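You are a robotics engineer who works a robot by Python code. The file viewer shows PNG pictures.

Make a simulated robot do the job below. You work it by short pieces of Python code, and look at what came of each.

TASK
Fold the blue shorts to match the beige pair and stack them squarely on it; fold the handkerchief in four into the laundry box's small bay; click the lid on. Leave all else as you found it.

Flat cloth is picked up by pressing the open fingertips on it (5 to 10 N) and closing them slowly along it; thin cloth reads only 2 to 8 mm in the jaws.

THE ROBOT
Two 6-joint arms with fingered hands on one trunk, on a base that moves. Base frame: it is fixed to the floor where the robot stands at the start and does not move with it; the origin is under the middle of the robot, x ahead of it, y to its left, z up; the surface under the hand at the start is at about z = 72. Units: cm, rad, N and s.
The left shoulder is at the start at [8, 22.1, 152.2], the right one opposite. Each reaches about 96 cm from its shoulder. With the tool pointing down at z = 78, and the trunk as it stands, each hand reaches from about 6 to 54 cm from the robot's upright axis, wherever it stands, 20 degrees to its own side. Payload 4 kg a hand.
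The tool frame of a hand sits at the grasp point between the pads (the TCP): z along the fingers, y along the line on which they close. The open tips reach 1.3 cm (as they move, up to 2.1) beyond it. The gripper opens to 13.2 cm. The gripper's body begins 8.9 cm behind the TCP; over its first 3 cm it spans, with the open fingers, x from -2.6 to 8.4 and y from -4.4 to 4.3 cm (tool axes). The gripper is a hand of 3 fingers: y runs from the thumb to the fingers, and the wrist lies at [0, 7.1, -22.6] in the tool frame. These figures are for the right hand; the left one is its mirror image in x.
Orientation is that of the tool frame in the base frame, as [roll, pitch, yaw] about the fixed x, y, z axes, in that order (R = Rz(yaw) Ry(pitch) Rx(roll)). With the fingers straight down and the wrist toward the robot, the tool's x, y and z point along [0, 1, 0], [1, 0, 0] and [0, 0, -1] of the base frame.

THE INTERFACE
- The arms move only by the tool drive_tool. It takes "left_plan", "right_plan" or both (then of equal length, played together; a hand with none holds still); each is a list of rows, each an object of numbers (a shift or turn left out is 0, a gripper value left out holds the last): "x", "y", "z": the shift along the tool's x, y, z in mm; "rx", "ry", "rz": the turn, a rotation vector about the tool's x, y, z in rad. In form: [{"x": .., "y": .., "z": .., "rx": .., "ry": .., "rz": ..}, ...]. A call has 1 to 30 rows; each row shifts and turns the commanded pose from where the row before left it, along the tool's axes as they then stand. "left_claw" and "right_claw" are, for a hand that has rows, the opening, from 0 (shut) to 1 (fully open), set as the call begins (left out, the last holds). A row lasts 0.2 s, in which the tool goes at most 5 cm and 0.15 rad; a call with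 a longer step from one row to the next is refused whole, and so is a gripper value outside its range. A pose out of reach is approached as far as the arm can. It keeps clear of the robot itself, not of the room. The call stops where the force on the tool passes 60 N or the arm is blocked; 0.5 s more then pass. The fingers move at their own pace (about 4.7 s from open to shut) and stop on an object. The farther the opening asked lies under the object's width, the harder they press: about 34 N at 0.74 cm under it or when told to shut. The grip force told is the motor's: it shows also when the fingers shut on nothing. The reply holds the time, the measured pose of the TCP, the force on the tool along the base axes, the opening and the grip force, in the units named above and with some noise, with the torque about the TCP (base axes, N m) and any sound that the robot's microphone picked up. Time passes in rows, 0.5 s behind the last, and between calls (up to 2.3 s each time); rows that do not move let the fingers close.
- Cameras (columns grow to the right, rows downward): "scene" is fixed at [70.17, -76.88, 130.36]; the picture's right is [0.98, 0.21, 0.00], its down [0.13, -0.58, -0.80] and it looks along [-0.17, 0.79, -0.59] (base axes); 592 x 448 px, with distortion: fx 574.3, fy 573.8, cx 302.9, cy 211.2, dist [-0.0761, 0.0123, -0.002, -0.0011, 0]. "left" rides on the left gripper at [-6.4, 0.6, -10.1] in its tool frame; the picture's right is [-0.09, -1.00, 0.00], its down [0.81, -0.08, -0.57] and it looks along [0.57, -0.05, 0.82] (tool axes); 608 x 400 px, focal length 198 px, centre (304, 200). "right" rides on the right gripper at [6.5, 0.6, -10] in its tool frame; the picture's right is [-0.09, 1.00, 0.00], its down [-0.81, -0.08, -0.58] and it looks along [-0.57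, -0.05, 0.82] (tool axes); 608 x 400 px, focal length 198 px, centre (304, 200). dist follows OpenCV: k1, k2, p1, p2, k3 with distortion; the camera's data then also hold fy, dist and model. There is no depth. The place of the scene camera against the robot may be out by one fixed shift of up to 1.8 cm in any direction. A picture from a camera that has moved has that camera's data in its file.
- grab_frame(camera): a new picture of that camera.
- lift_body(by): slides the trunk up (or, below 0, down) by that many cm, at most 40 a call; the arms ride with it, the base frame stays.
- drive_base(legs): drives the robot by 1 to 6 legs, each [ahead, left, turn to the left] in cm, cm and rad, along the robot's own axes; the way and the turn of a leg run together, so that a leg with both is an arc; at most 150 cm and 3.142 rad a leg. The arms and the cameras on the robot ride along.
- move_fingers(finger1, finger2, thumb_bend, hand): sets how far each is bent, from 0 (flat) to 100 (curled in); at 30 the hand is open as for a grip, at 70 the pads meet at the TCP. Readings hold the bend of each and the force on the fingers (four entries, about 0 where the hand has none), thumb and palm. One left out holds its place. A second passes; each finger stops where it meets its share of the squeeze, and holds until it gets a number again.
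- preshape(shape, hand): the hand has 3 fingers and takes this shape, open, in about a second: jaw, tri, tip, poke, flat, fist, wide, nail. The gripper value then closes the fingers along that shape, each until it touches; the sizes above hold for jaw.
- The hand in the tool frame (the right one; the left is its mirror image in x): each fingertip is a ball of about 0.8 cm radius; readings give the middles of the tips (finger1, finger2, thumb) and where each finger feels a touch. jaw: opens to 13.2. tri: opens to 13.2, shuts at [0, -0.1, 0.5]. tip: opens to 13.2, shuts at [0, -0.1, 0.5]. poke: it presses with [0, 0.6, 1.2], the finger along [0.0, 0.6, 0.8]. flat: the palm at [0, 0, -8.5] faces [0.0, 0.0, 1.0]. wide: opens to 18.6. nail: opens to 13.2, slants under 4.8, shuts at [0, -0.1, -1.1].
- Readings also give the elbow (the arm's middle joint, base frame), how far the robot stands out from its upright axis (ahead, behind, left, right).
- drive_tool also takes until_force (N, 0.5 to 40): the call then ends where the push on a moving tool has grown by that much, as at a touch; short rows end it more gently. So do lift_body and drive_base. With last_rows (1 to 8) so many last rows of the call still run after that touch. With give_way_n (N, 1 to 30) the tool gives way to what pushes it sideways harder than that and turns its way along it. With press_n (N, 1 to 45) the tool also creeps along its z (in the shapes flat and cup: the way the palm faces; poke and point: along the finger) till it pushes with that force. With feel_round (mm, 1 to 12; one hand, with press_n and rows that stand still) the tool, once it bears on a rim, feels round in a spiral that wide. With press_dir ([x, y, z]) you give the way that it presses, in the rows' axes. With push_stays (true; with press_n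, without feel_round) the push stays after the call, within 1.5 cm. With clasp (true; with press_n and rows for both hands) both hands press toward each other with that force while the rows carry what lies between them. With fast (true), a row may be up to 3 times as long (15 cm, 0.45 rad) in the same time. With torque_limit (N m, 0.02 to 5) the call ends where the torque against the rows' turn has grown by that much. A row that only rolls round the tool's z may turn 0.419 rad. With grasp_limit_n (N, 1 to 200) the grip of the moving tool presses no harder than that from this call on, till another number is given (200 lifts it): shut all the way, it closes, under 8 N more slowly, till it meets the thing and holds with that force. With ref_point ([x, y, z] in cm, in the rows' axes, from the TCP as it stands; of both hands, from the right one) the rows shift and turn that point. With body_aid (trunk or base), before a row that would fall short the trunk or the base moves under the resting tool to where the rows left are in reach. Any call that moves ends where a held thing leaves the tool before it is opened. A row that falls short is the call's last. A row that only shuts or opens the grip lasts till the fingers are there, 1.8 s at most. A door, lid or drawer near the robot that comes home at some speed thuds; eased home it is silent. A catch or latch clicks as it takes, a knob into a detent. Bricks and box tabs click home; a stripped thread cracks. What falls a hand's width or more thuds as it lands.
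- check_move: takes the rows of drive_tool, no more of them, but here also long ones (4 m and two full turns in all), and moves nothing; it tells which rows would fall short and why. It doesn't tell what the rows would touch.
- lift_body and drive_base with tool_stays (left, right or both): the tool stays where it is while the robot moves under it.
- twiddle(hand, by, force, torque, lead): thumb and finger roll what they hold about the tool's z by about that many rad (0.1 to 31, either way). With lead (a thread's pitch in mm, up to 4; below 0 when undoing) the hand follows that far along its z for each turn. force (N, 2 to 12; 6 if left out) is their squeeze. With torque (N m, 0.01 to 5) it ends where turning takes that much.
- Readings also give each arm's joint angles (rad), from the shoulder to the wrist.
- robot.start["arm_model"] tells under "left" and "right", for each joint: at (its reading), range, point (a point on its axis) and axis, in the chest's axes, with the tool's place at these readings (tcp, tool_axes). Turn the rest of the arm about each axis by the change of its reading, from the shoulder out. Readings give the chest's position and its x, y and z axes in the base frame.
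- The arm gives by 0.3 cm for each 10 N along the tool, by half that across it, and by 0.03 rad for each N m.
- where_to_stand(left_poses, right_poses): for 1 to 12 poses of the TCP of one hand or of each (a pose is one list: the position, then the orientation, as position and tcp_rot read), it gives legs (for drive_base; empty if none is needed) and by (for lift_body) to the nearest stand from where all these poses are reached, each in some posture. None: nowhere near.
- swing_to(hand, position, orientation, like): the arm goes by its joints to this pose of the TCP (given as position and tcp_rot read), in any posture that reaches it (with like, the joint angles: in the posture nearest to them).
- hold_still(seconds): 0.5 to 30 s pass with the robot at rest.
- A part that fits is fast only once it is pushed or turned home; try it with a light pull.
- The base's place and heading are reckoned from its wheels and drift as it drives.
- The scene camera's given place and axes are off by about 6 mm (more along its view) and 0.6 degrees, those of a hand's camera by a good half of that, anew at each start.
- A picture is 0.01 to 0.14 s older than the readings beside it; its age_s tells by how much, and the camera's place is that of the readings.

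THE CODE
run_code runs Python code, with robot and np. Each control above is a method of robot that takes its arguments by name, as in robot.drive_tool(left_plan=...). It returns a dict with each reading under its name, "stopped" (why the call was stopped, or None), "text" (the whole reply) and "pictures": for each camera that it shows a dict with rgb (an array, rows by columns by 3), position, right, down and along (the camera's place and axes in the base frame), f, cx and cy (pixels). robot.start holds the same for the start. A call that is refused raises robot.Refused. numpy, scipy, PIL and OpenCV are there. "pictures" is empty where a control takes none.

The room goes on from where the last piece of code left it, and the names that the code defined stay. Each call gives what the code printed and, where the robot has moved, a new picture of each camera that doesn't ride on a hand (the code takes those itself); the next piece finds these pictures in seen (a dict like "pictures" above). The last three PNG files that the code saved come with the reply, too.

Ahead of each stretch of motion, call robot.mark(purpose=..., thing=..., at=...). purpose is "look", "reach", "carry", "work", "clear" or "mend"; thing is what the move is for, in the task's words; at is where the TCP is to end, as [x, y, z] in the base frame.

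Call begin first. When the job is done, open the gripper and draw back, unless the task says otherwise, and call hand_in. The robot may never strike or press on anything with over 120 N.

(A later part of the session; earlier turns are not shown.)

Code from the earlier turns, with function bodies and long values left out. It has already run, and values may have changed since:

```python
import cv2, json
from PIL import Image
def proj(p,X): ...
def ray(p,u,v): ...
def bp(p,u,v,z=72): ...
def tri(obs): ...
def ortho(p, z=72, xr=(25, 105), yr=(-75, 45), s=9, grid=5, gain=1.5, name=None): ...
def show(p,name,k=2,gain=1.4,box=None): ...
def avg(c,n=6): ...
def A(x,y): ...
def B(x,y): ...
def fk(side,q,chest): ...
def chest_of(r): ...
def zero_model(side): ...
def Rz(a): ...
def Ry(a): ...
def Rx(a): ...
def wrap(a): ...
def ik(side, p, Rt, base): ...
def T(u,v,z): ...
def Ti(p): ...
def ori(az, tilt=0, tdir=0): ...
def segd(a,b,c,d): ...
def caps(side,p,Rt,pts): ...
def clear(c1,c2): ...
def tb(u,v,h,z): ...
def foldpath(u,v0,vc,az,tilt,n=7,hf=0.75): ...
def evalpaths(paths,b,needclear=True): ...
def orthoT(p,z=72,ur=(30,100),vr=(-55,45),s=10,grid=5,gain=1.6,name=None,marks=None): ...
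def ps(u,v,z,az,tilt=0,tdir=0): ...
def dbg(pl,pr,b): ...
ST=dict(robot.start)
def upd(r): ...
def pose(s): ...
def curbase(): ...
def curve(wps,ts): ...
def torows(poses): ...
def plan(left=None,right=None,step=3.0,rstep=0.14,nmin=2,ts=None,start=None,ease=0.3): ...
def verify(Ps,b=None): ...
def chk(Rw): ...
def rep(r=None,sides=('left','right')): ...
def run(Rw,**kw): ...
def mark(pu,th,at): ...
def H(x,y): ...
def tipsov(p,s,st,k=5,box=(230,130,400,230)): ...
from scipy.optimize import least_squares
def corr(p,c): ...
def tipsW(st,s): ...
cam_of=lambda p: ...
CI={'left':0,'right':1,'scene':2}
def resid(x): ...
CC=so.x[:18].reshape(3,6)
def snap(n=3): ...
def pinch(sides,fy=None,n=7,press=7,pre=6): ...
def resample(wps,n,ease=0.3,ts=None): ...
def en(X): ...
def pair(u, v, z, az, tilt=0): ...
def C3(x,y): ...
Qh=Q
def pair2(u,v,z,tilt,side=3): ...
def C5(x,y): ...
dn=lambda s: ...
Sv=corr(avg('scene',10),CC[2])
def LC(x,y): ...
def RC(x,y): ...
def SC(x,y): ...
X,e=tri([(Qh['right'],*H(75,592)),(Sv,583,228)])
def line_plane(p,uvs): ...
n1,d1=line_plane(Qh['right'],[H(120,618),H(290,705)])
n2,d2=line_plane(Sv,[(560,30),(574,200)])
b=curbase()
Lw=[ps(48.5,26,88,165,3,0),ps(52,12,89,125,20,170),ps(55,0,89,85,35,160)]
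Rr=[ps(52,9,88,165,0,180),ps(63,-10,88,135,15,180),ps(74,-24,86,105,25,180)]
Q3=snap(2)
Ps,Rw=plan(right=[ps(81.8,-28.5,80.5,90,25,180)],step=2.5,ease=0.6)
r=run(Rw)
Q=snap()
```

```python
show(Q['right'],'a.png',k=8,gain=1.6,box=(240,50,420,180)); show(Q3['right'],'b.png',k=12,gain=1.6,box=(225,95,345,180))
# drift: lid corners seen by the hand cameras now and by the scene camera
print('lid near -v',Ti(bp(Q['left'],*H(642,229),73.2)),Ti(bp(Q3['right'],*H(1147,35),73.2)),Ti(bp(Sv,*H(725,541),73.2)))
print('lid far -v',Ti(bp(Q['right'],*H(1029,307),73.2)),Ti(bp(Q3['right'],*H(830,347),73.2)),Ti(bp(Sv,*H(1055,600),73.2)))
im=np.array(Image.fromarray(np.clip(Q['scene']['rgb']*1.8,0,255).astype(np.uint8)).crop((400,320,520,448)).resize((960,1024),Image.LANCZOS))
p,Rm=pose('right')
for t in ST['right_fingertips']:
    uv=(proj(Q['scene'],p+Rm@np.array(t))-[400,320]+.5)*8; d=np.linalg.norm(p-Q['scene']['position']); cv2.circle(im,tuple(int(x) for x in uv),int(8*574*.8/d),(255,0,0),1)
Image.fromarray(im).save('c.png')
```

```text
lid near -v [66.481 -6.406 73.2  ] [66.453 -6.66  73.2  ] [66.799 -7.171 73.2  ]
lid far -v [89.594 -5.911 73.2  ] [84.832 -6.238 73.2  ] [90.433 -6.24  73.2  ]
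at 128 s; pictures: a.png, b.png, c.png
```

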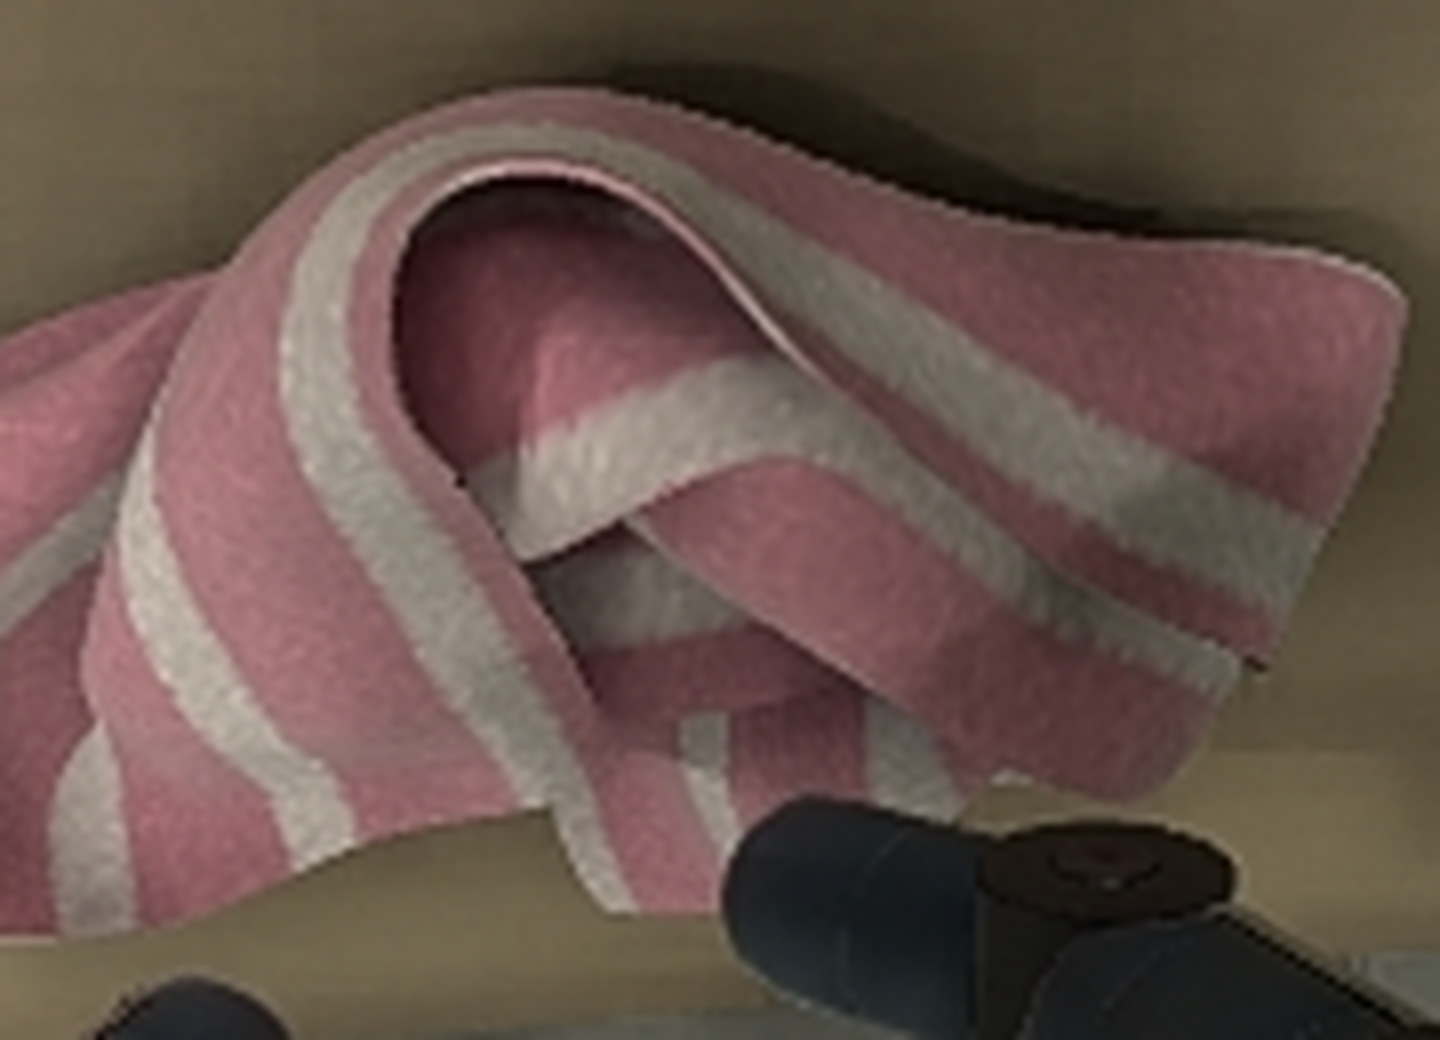

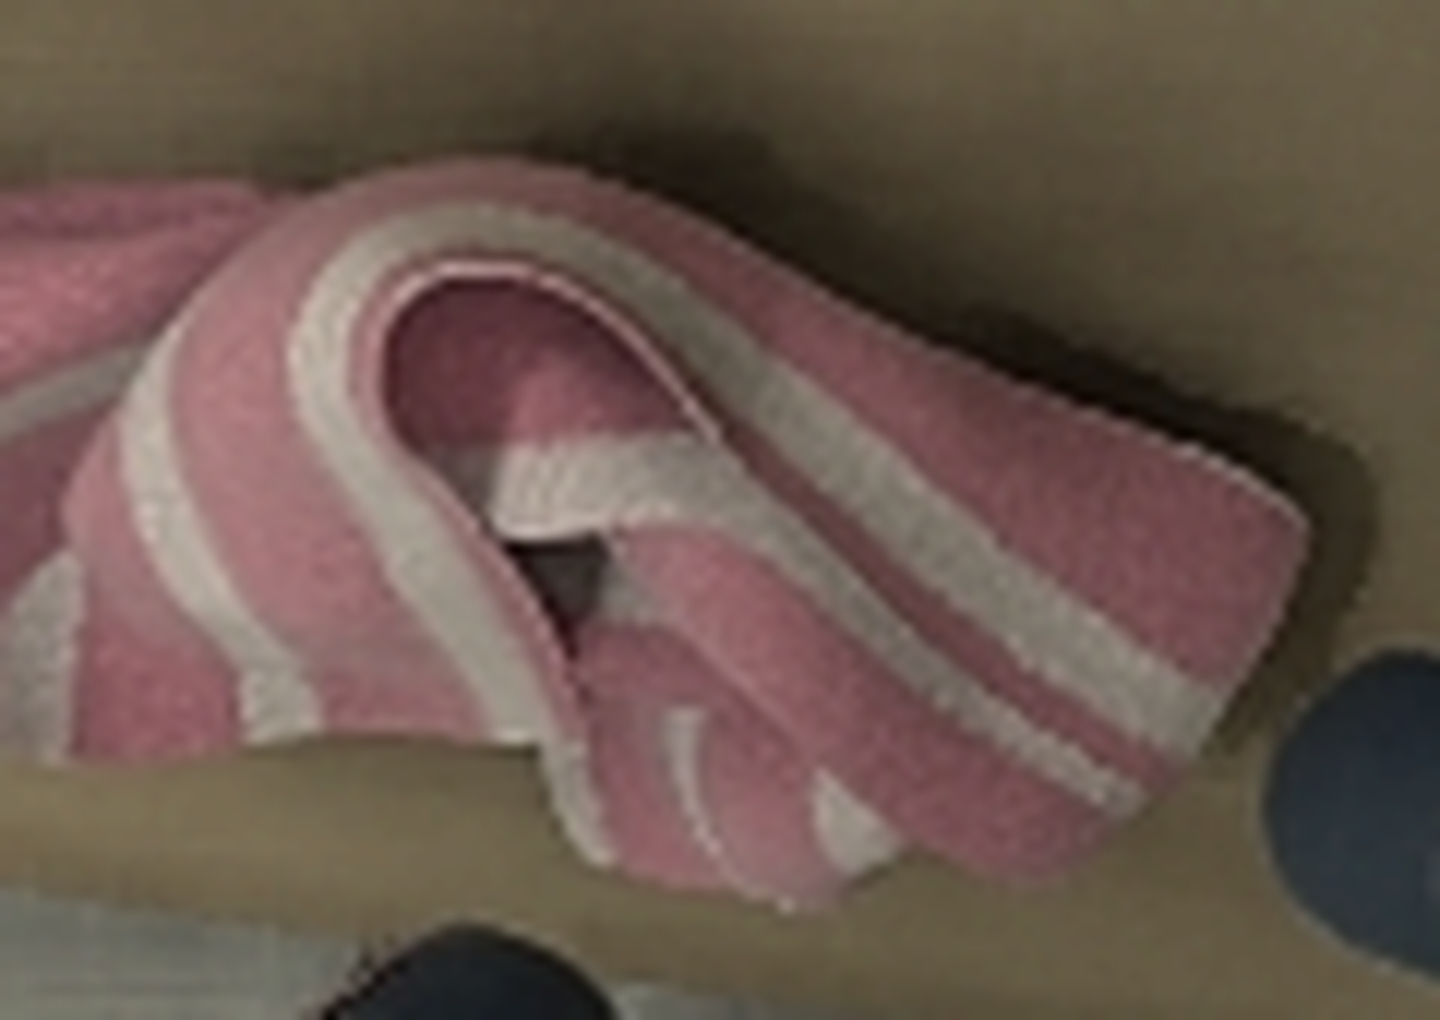

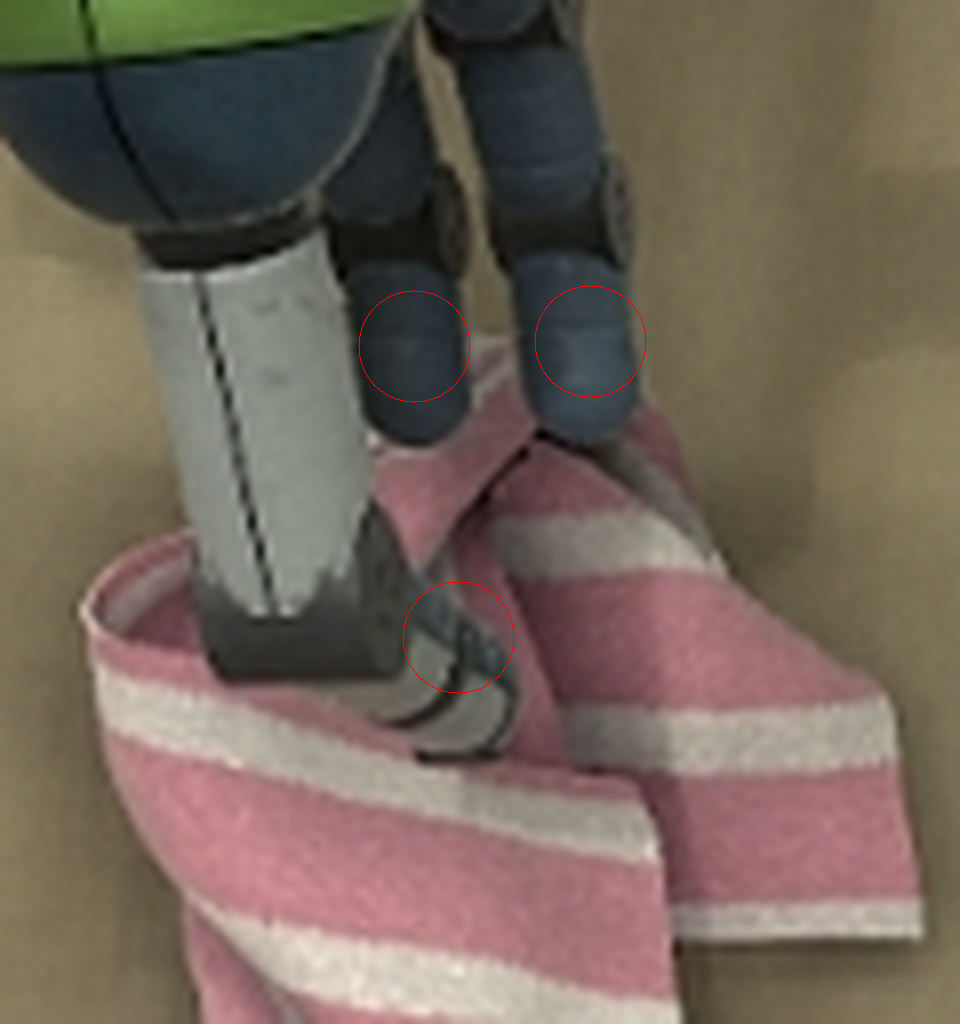

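```python
SH=np.zeros(3)
def shift(p,d): q=dict(p); q['position']=p['position']+d; return q
tw=tipsW(ST,'right'); ob=np.array([(417,392),(582,388),(463,695)])/8-.5+[400,320]
so=least_squares(lambda d:(proj(shift(Q['scene'],np.r_[d,0]),tw)-ob).ravel(),[0,0]); SH=np.r_[so.x,0]; print(Ti(SH),so.fun)
def snap(n=3):
    Q={c:corr(avg(c,n),CC[CI[c]]) for c in ('scene','left','right')}; Q['scene']=shift(Q['scene'],SH); return Q
Sv2=shift(Sv,SH)
def SC(x,y): return (Sv2,400+x/10-.5,350+y/10-.5)
def R8(x,y): return (Q['right'],240+x/8-.5,50+y/8-.5)
def R12(x,y): return (Q3['right'],225+x/12-.5,95+y/12-.5)
for nm,o in [('C1 stripe outer',[R8(512,810),R12(492,742),SC(826,778)]),('C2',[R8(600,910),R12(580,862),SC(1155,868)]),('stripe2',[R8(352,846),R12(322,730),SC(848,945)]),('loop',[R8(520,165),R12(470,265),SC(108,470)]),('pleat/stripe',[R8(700,714),R12(685,708),SC(718,620)]),('hump end',[R8(1270,665),R12(1170,775),SC(690,140)])]:
    X,e=tri(o); print(nm,Ti(X),e)
# the free edge: intersect rays of the right camera with the scene camera's edge line
n,d=line_plane(Sv2,[SC(275,527)[1:],SC(795,675)[1:]])
for uv in [(400,400),(460,485),(525,570),(592,700)]:
    o=Ti(Q['right']['position']); r_=Ti(ray(*R8(*uv))); print('edge',o+r_*(d-n@o)/(n@r_))
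```

```text
[-0.076  0.829  0.   ] [-0.439  0.274  1.149  0.218 -0.678 -0.469]
C1 stripe outer [ 85.576 -28.633  73.994] [array([0.8, 0.5]), array([-0.3, -0.2]), array([-0.2,  0.3])]
C2 [ 89.467 -27.676  72.445] [array([0.2, 0.8]), array([ 0.2, -0.2]), array([-0.4,  0.5])]
stripe2 [ 85.966 -30.647  73.941] [array([0.7, 0.2]), array([-0.2,  0.1]), array([-0.4,  0.4])]
loop [ 77.288 -28.21   75.981] [array([-3.8,  0.5]), array([ 1.4, -0.5]), array([ 0.6, -0.7])]
pleat/stripe [ 84.403 -26.493  73.844] [array([-0.3, -0. ]), array([-0.7, -1.4]), array([ 1.4, -1.4])]
hump end [ 83.187 -20.913  75.088] [array([-0.5, -0.8]), array([0.2, 0.6]), array([-0.1,  0. ])]
edge [ 78.444 -29.003  76.655]
edge [ 79.544 -28.681  76.154]
edge [ 80.949 -28.242  75.477]
edge [ 83.369 -27.688  74.582]
at 128 s; pictures: none, as the robot has not moved
```

```python
g=ps(83.7,-28.65,74.45,105,23,187)
Ps,Rw=plan(right=[ps(83.4,-28.6,77.5,103,24,186),g],step=1.5,ease=0.6); verify(Ps)
mark('reach','handkerchief',g[0])
r=run(Rw); rep(r,['right'])
Q=snap(); show(Q['right'],'a.png',k=5,gain=1.7,box=(180,90,440,280)); show(Q['scene'],'b.png',k=7,gain=2,box=(400,330,540,448))
```

```text
rows 6 margin {'right': (0.38, 6, [-0.08, 0.82, 0.0, 0.74, -0.75, -1.13, -1.44])} clear 15.8
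t 130.1 stopped: None []
right [ 83.73 -28.69  74.42] w 3.42 g 0.1 F [1.5, 1.7, 0.3] tips [[82.2, -26.5, 73.4], [84.5, -26.0, 74.3], [84.6, -31.2, 74.3]] q [-0.084, 0.803, 0.0, 0.771, -0.742, -1.138, -1.454]
base [  2.1  -4.5 122. ] -1.4
at 130 s; pictures: scene, a.png, b.png
```

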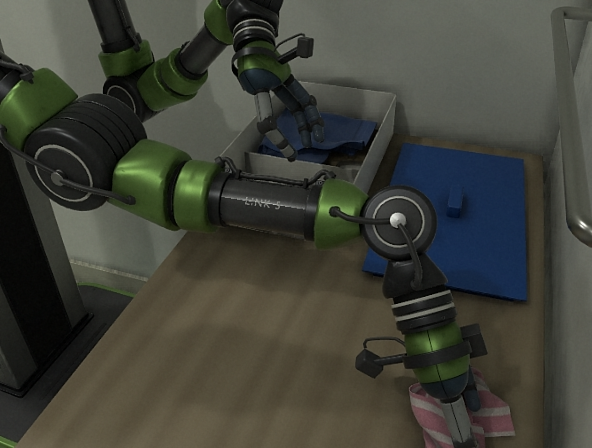

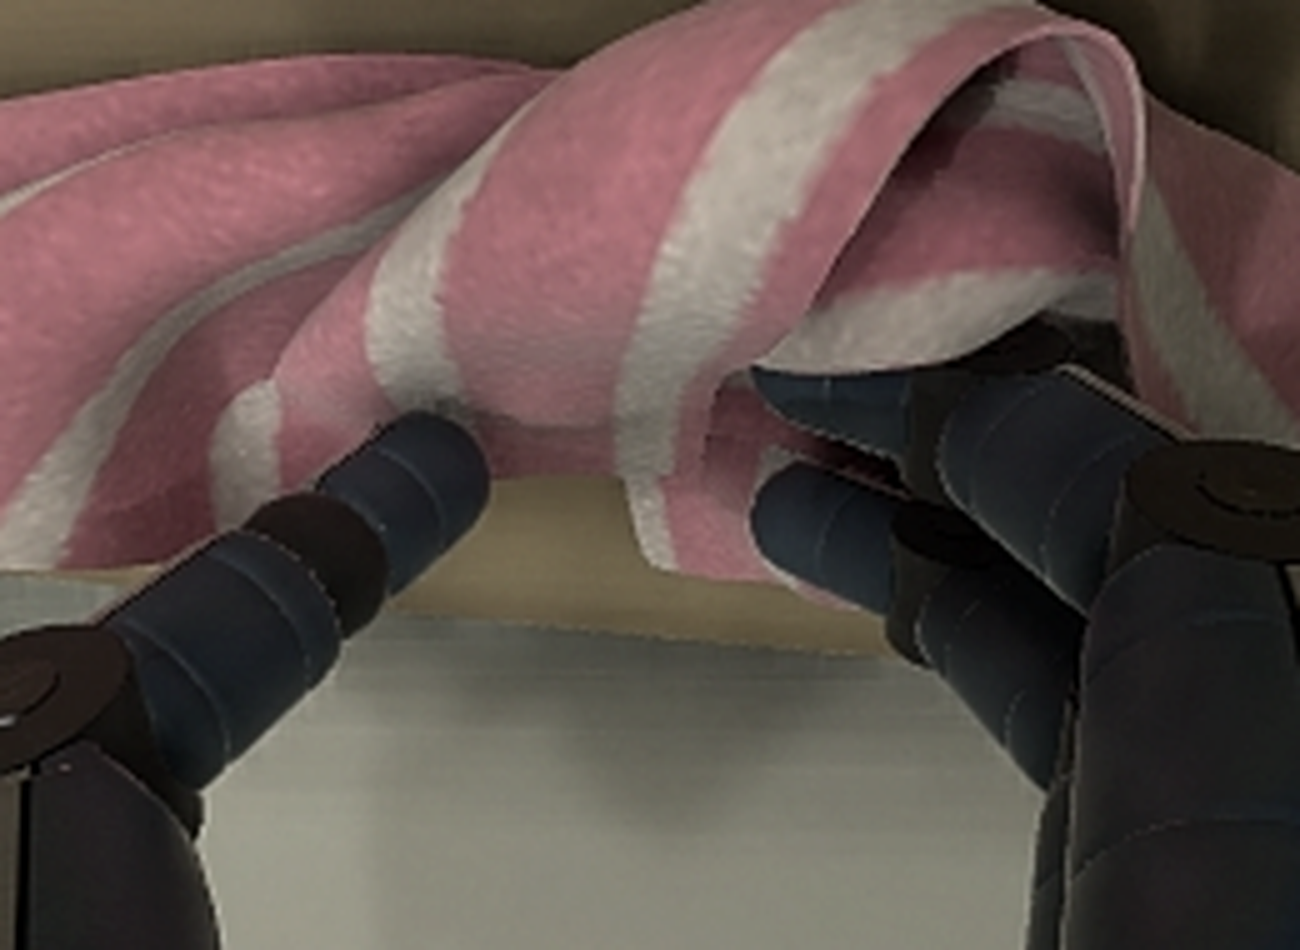

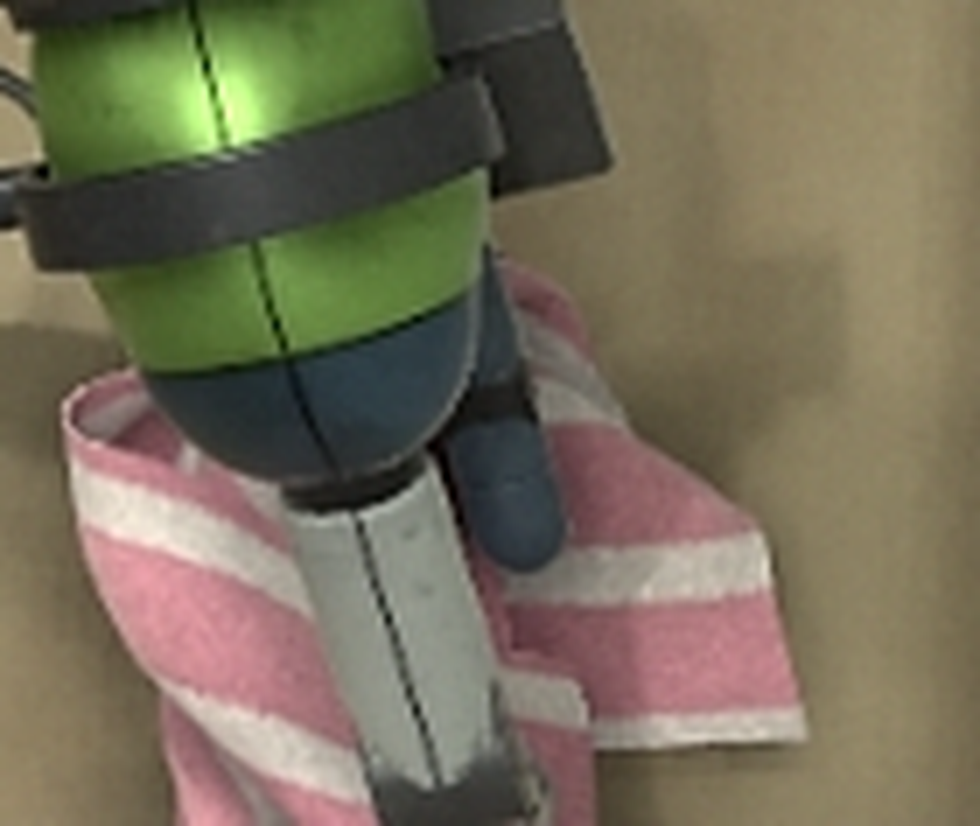

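```python
g=ps(84.0,-28.75,74.2,105,22,187)
Ps,Rw=plan(right=[g],nmin=2); Rw['right']+=[{}]*5
mark('work','handkerchief',g[0])
r=run(Rw,right_claw=0); rep(r,['right'])
Q=snap(); show(Q['right'],'a.png',k=5,gain=1.7,box=(180,90,440,280)); show(Q['scene'],'b.png',k=7,gain=2,box=(400,330,540,448))
```

```text
t 132.0 stopped: None []
right [ 84.03 -28.7   74.23] w 0.0 g 34.1 F [0.7, 1.6, 0.1] tips [[83.2, -28.6, 73.2], [85.3, -28.1, 74.1], [84.2, -29.1, 73.9]] q [-0.082, 0.84, 0.0, 0.705, -0.74, -1.127, -1.447]
base [  2.1  -4.5 122. ] -1.4
at 132 s; pictures: scene, a.png, b.png
```

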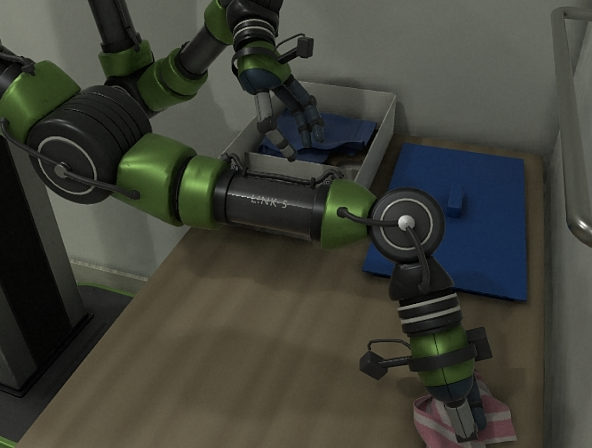

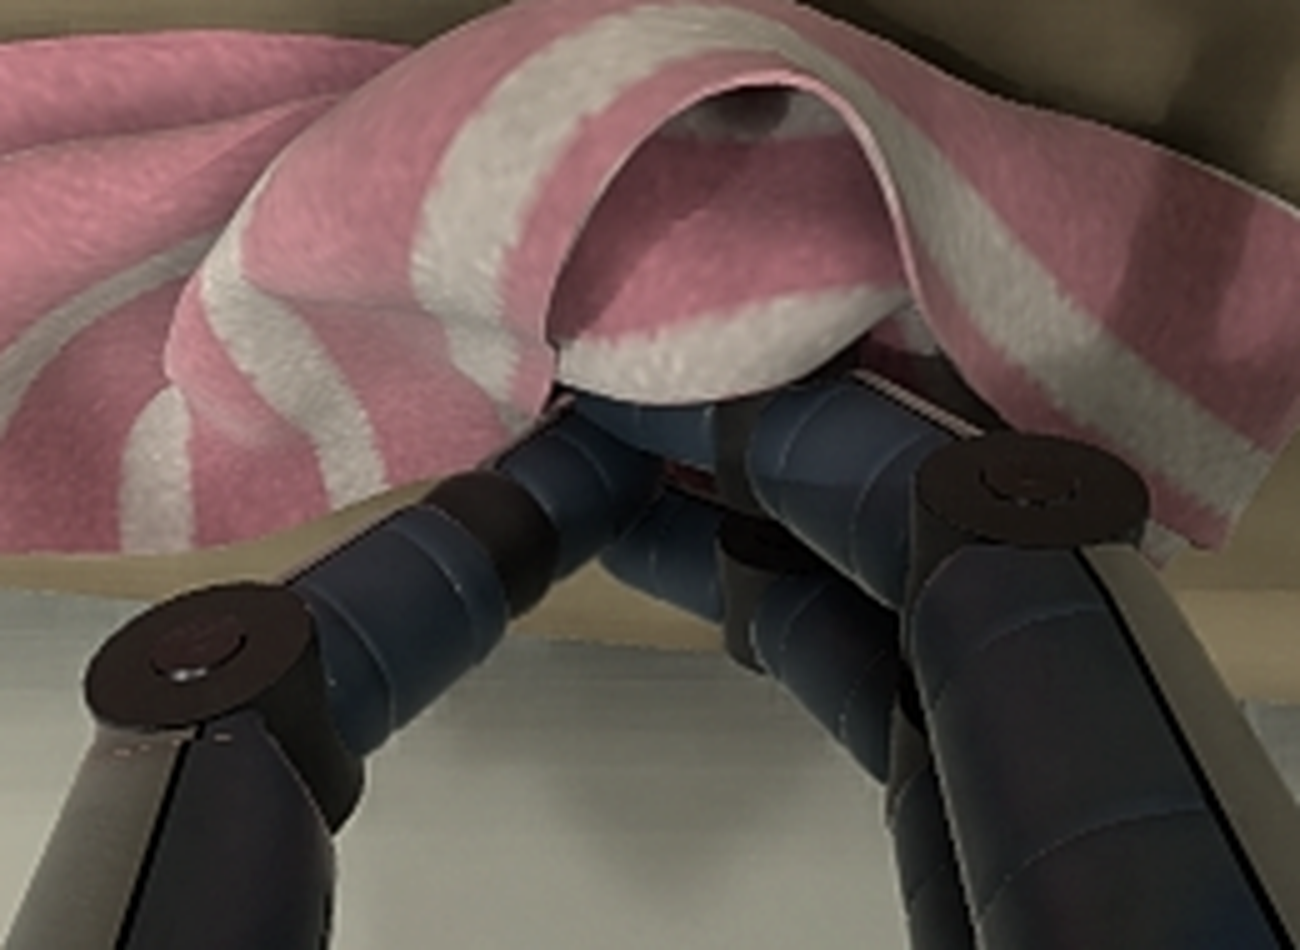

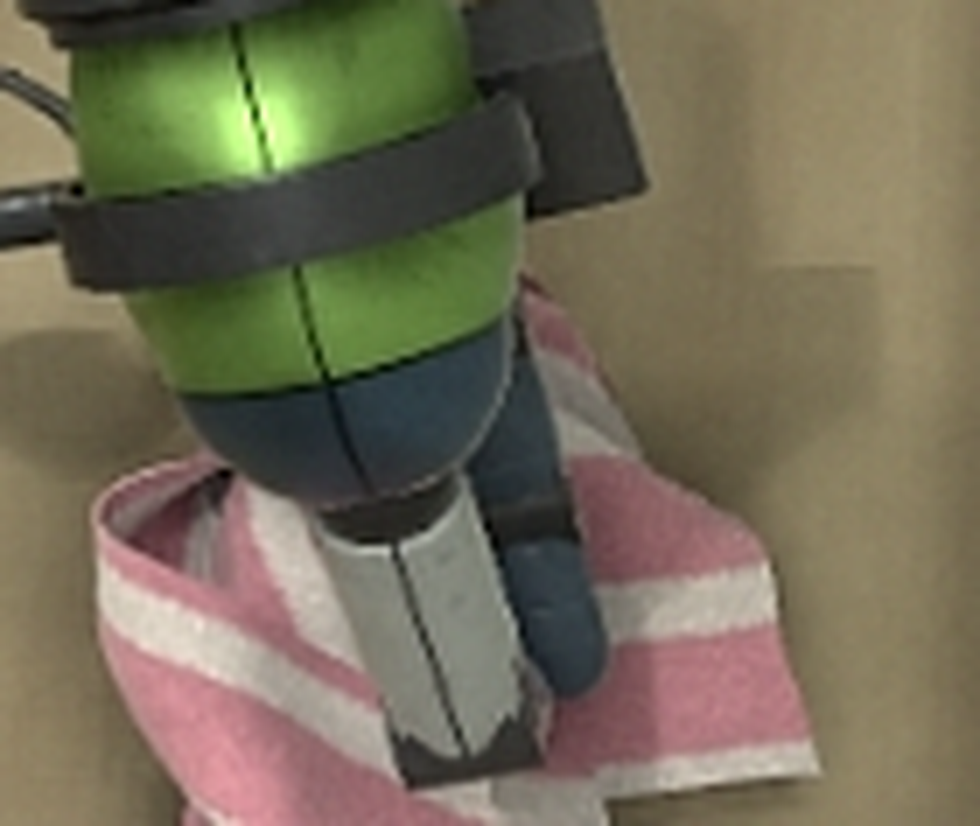

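```python
Ps,Rw=plan(right=[ps(84.6,-28.6,76,105,22,187),ps(83.5,-28.6,79,105,24,187)],step=1.3)
mark('work','handkerchief',Ps['right'][-1][0])
r=run(Rw); rep(r,['right'])
Q=snap(); show(Q['right'],'a.png',k=4,gain=1.7,box=(140,40,460,280)); show(Q['scene'],'b.png',k=7,gain=2,box=(400,330,540,448))
```

```text
t 133.7 stopped: None []
right [ 83.48 -28.61  78.95] w 0.0 g 2.7 F [2.0, 1.9, 0.2] tips [[82.6, -29.5, 78.3], [84.8, -28.7, 79.2], [83.3, -28.0, 79.0]] q [-0.086, 0.773, 0.0, 0.955, -0.709, -1.243, -1.55]
base [  2.1  -4.5 122. ] -1.4
at 134 s; pictures: scene, a.png, b.png
```

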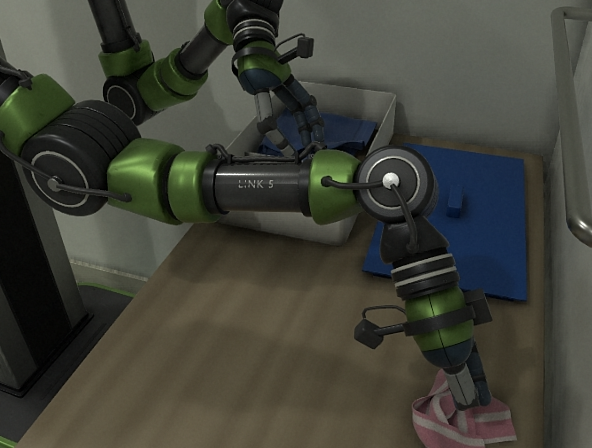

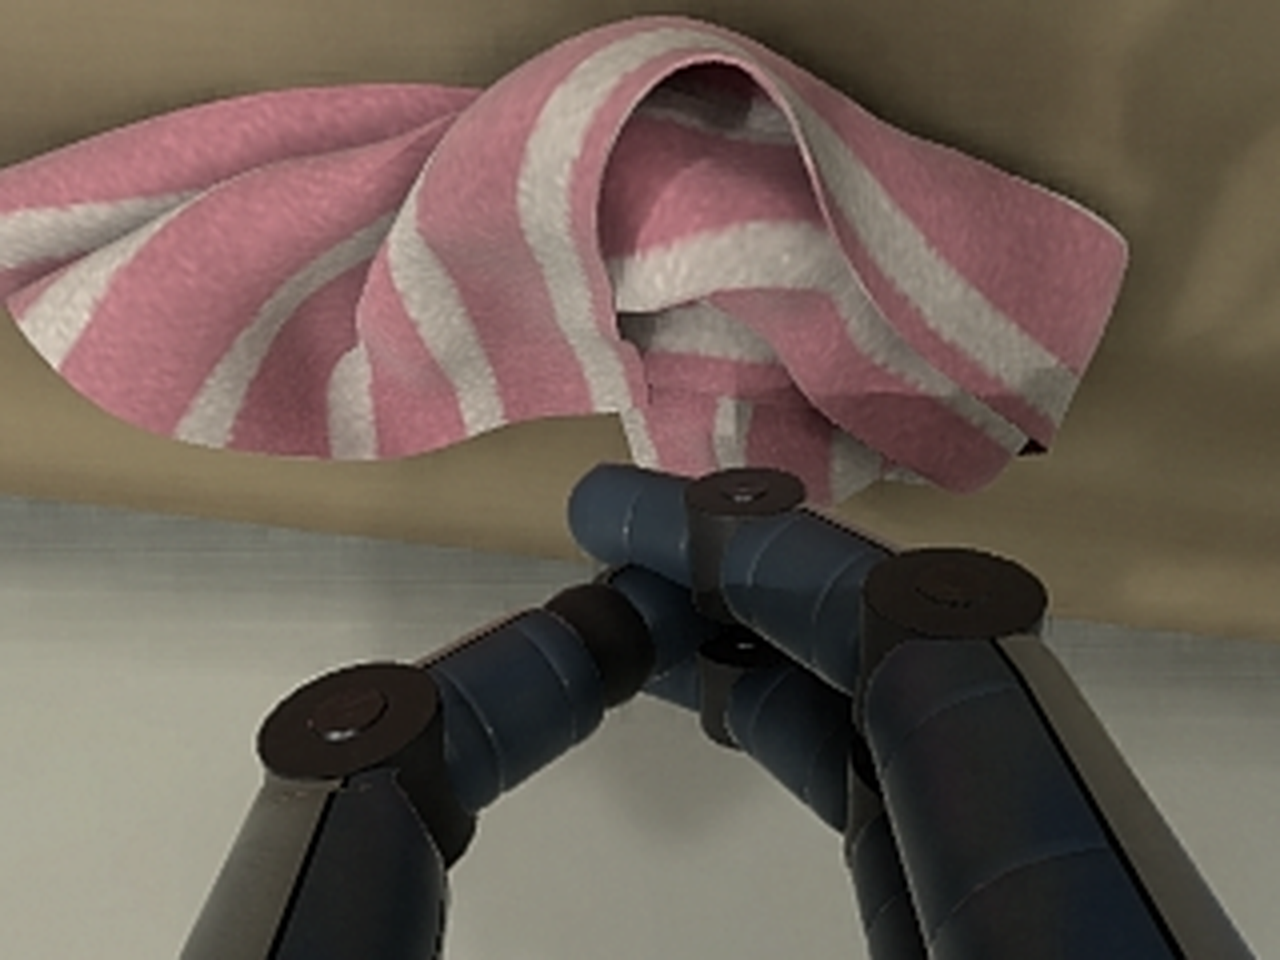

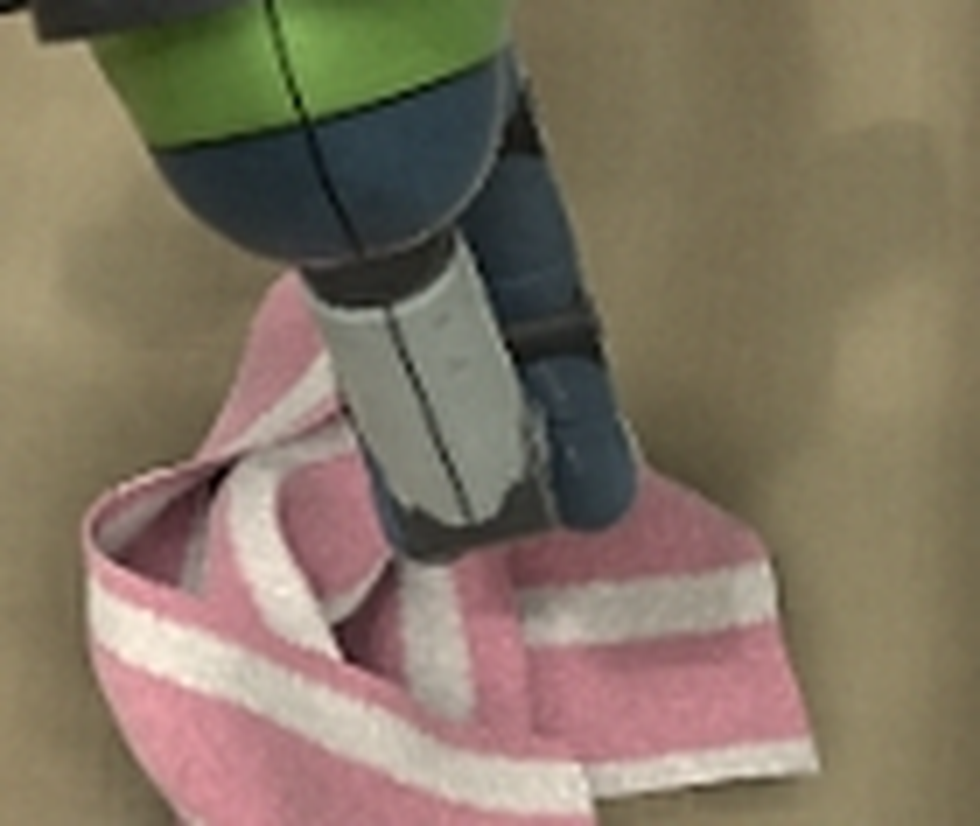

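```python
def R4(x,y): return (Q['right'],140+x/4-.5,40+y/4-.5)
def S7(x,y): return (Q['scene'],400+x/7-.5,330+y/7-.5)
rimR=[(615,300),(598,230),(603,160),(630,95),(670,65),(710,58),(750,68),(785,100),(810,160),(840,240),(900,330)]
rimS=np.array([(450,730),(330,665),(240,615),(150,580),(100,555),(85,530),(100,503),(140,485),(200,462),(260,440),(330,408)],float)
ss=np.vstack([np.linspace(a,b,20) for a,b in zip(rimS[:-1],rimS[1:])])
for uv in rimR:
    c=[]
    for s in ss:
        X,e=tri([R4(*uv),S7(*s)]); c.append((np.abs(e).sum(),X,s))
    idx=[i for i in range(1,len(c)-1) if c[i][0]<=c[i-1][0] and c[i][0]<=c[i+1][0] and c[i][0]<3]
    print(uv,[(np.round(Ti(c[i][1]),1).tolist(),round(float(c[i][0]),1)) for i in idx][:3])
```

```text
(615, 300) [([81.7, -29.8, 74.6], 0.3), ([81.7, -29.8, 74.6], 0.3), ([81.6, -29.8, 74.6], 0.3)]
(598, 230) [([79.7, -30.2, 75.9], 0.3), ([78.2, -30.2, 78.3], 0.2), ([78.2, -30.1, 78.3], 2.4)]
(603, 160) [([78.7, -30.2, 76.1], 1.3), ([78.6, -30.2, 76.2], 0.1), ([77.7, -30.2, 77.8], 0.9)]
(630, 95) [([77.9, -30.0, 76.2], 0.4), ([77.9, -30.0, 76.2], 0.4), ([77.8, -30.0, 76.3], 0.1)]
(670, 65) [([77.8, -29.5, 75.5], 2.4), ([77.8, -29.5, 75.5], 2.4), ([77.8, -29.5, 75.6], 2.3)]
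(710, 58) [([77.9, -29.0, 74.9], 0.1), ([77.9, -29.0, 74.9], 0.0), ([77.9, -29.0, 74.9], 0.0)]
(750, 68) [([78.4, -28.4, 73.8], 0.2), ([77.7, -28.6, 75.4], 0.0), ([77.7, -28.6, 75.5], 2.5)]
(785, 100) [([79.3, -27.5, 72.3], 0.4), ([78.0, -28.0, 75.3], 0.2)]
(810, 160) [([81.3, -26.2, 69.9], 0.2), ([78.7, -27.5, 75.3], 0.4)]
(840, 240) [([79.6, -26.7, 75.3], 0.4)]
(900, 330) []
at 134 s; pictures: none, as the robot has not moved
```

```python
for az in (160,165,168):
    dbg([],[ps(77.4,-28.6,75.0,az,6,180)],curbase())
g=ps(77.3,-28.55,77.6,166,6,180)
Ps,Rw=plan(right=[ps(80,-28.5,80,135,15,183),g],step=2,ease=0.3); verify(Ps); chk(Rw)
mark('mend','handkerchief',g[0])
r=run(Rw,right_claw=2.6/13.2); rep(r,['right'])
Q=snap(); show(Q['right'],'a.png',k=4,gain=1.7,box=(140,40,460,280)); show(Q['scene'],'b.png',k=7,gain=2,box=(370,330,510,448))
```

```text
0 r [-0.03  0.62  1.15 -0.27 -1.01 -2.72] m0.28 E[ 34. -27.  94.] 
0 r [-0.02  0.61  1.16 -0.2  -0.99 -2.83] m0.17 E[ 34. -27.  94.] 
0 r [-0.02  0.61  1.16 -0.16 -0.99 -2.9 ] m0.10 E[ 34. -27.  93.] 
rows 9 margin {'right': (0.14, 9, [-0.02, 0.62, 0.0, 1.22, -0.18, -1.06, -2.87])} clear 16.6
every row is in reach
right fingertips at the last pose, as now bent (base frame): [[74.6, -37.3, 77.6], [75.4, -35.0, 77.7], [73.9, -35.8, 78.1]]
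t 137.8 stopped: None []
right [ 77.29 -28.5   77.7 ] w 3.17 g 0.0 F [1.2, 0.6, 0.4] tips [[74.9, -29.1, 76.8], [75.5, -26.8, 76.9], [79.8, -29.1, 77.8]] q [-0.023, 0.611, 0.0, 1.25, -0.176, -1.07, -2.871]
base [  2.1  -4.5 122. ] -1.4
at 138 s; pictures: scene, a.png, b.png
```

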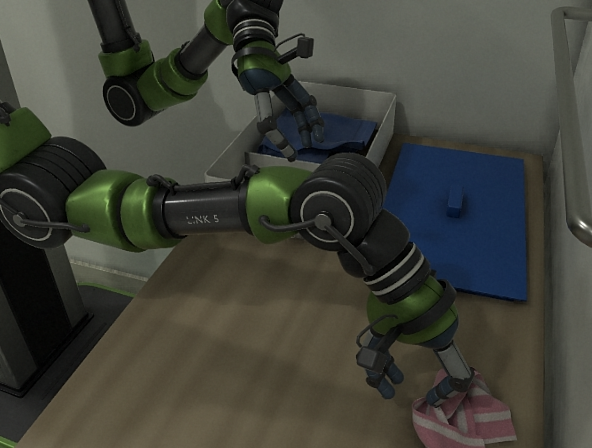

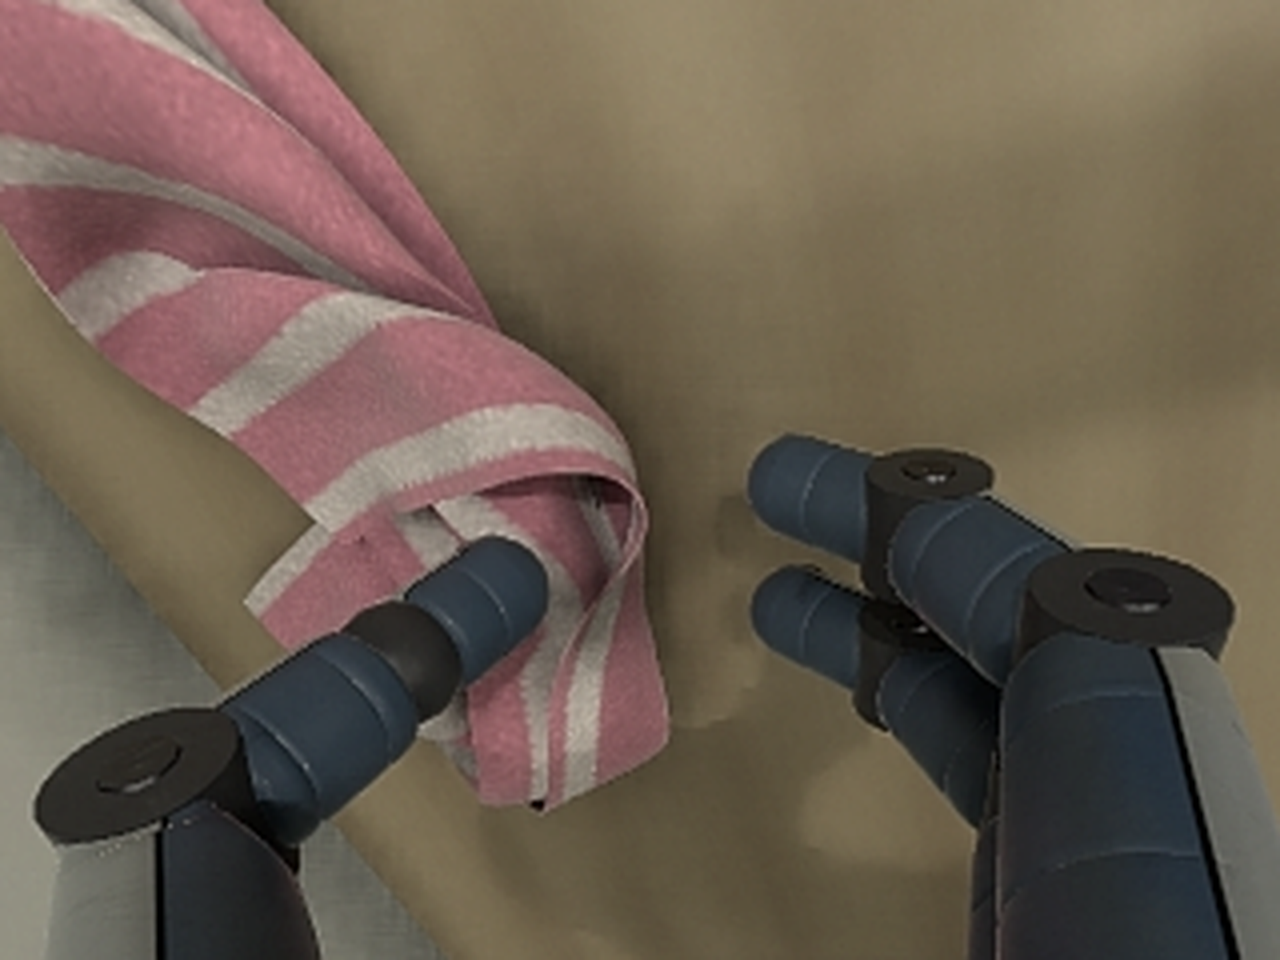

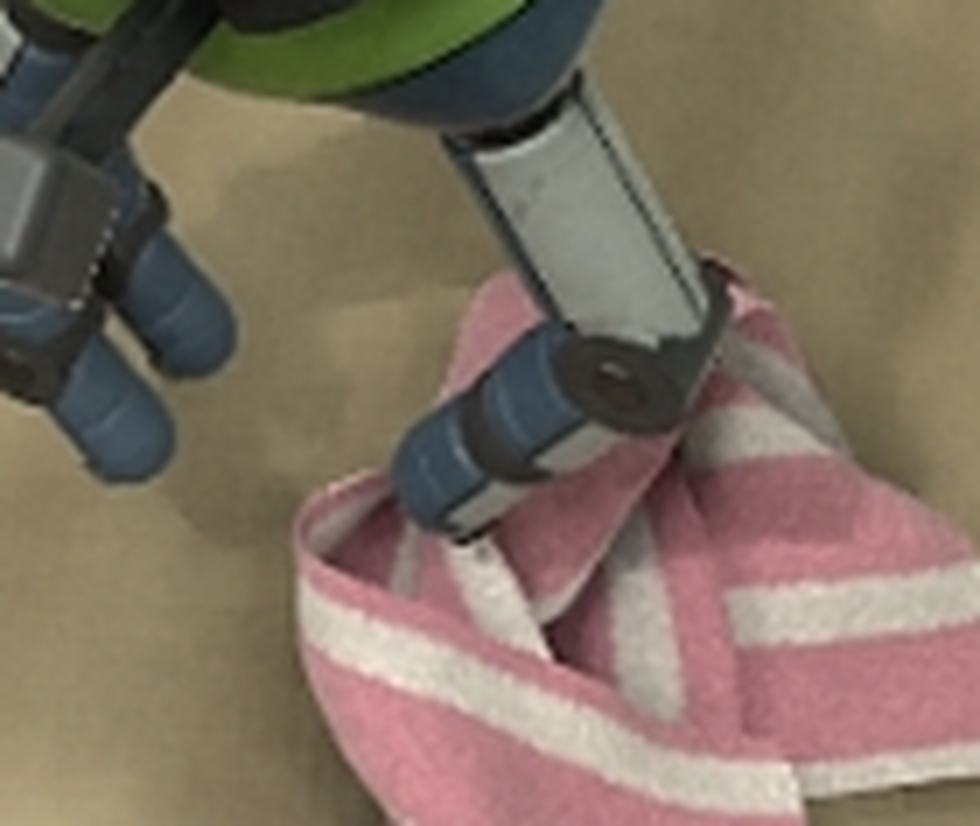

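```python
for X in [(77.7,-29.2,75.7),(78.6,-30.2,76.2),(78.7,-27.5,75.3)]: print((proj(Q['right'],T(*X))-[140,40]+.5)*4)
g=ps(76.6,-28.45,74.5,166,5,180)
Ps,Rw=plan(right=[ps(76.7,-28.45,76.3,166,5,180),g],step=1.2); verify(Ps)
mark('reach','handkerchief',g[0])
r=run(Rw); rep(r,['right'])
Q=snap(1); show(Q['right'],'b.png',k=4,gain=1.7,box=(140,40,460,280))
Ps,Rw=plan(right=[ps(77.9,-28.75,74.5,166,5,180)],nmin=4,ease=0); Rw['right']+=[{}]*3
mark('work','handkerchief',Ps['right'][-1][0])
r=run(Rw,right_claw=0); rep(r,['right']); print(r['right_fingertips'])
Q=snap(); show(Q['right'],'a.png',k=4,gain=1.7,box=(140,40,460,280))
```

```text
[633.402 496.556]
[558.444 471.459]
[618.192 576.259]
rows 4 margin {'right': (0.13, 0, [-0.02, 0.62, 0.0, 1.23, -0.18, -1.06, -2.87])} clear 19.3
t 139.6 stopped: None []
right [ 76.58 -28.45  74.46] w 2.85 g 0.0 F [1.1, 0.3, -0.5] tips [[74.3, -29.2, 73.8], [74.8, -26.7, 73.9], [78.8, -29.0, 74.3]] q [-0.026, 0.597, 0.0, 1.185, -0.19, -1.025, -2.85]
base [  2.1  -4.5 122. ] -1.4
t 141.6 stopped: None []
right [ 77.9  -28.72  74.54] w 0.0 g 34.0 F [0.7, -0.2, -0.2] tips [[77.4, -29.8, 73.8], [77.9, -27.4, 73.9], [78.6, -28.8, 74.1]] q [-0.019, 0.635, 0.0, 1.121, -0.178, -0.99, -2.861]
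base [  2.1  -4.5 122. ] -1.4
[[1.21, 0.29, 0.74], [-1.23, 0.4, 0.65], [-0.04, -0.63, 0.53]]
at 142 s; pictures: scene, b.png, a.png
```

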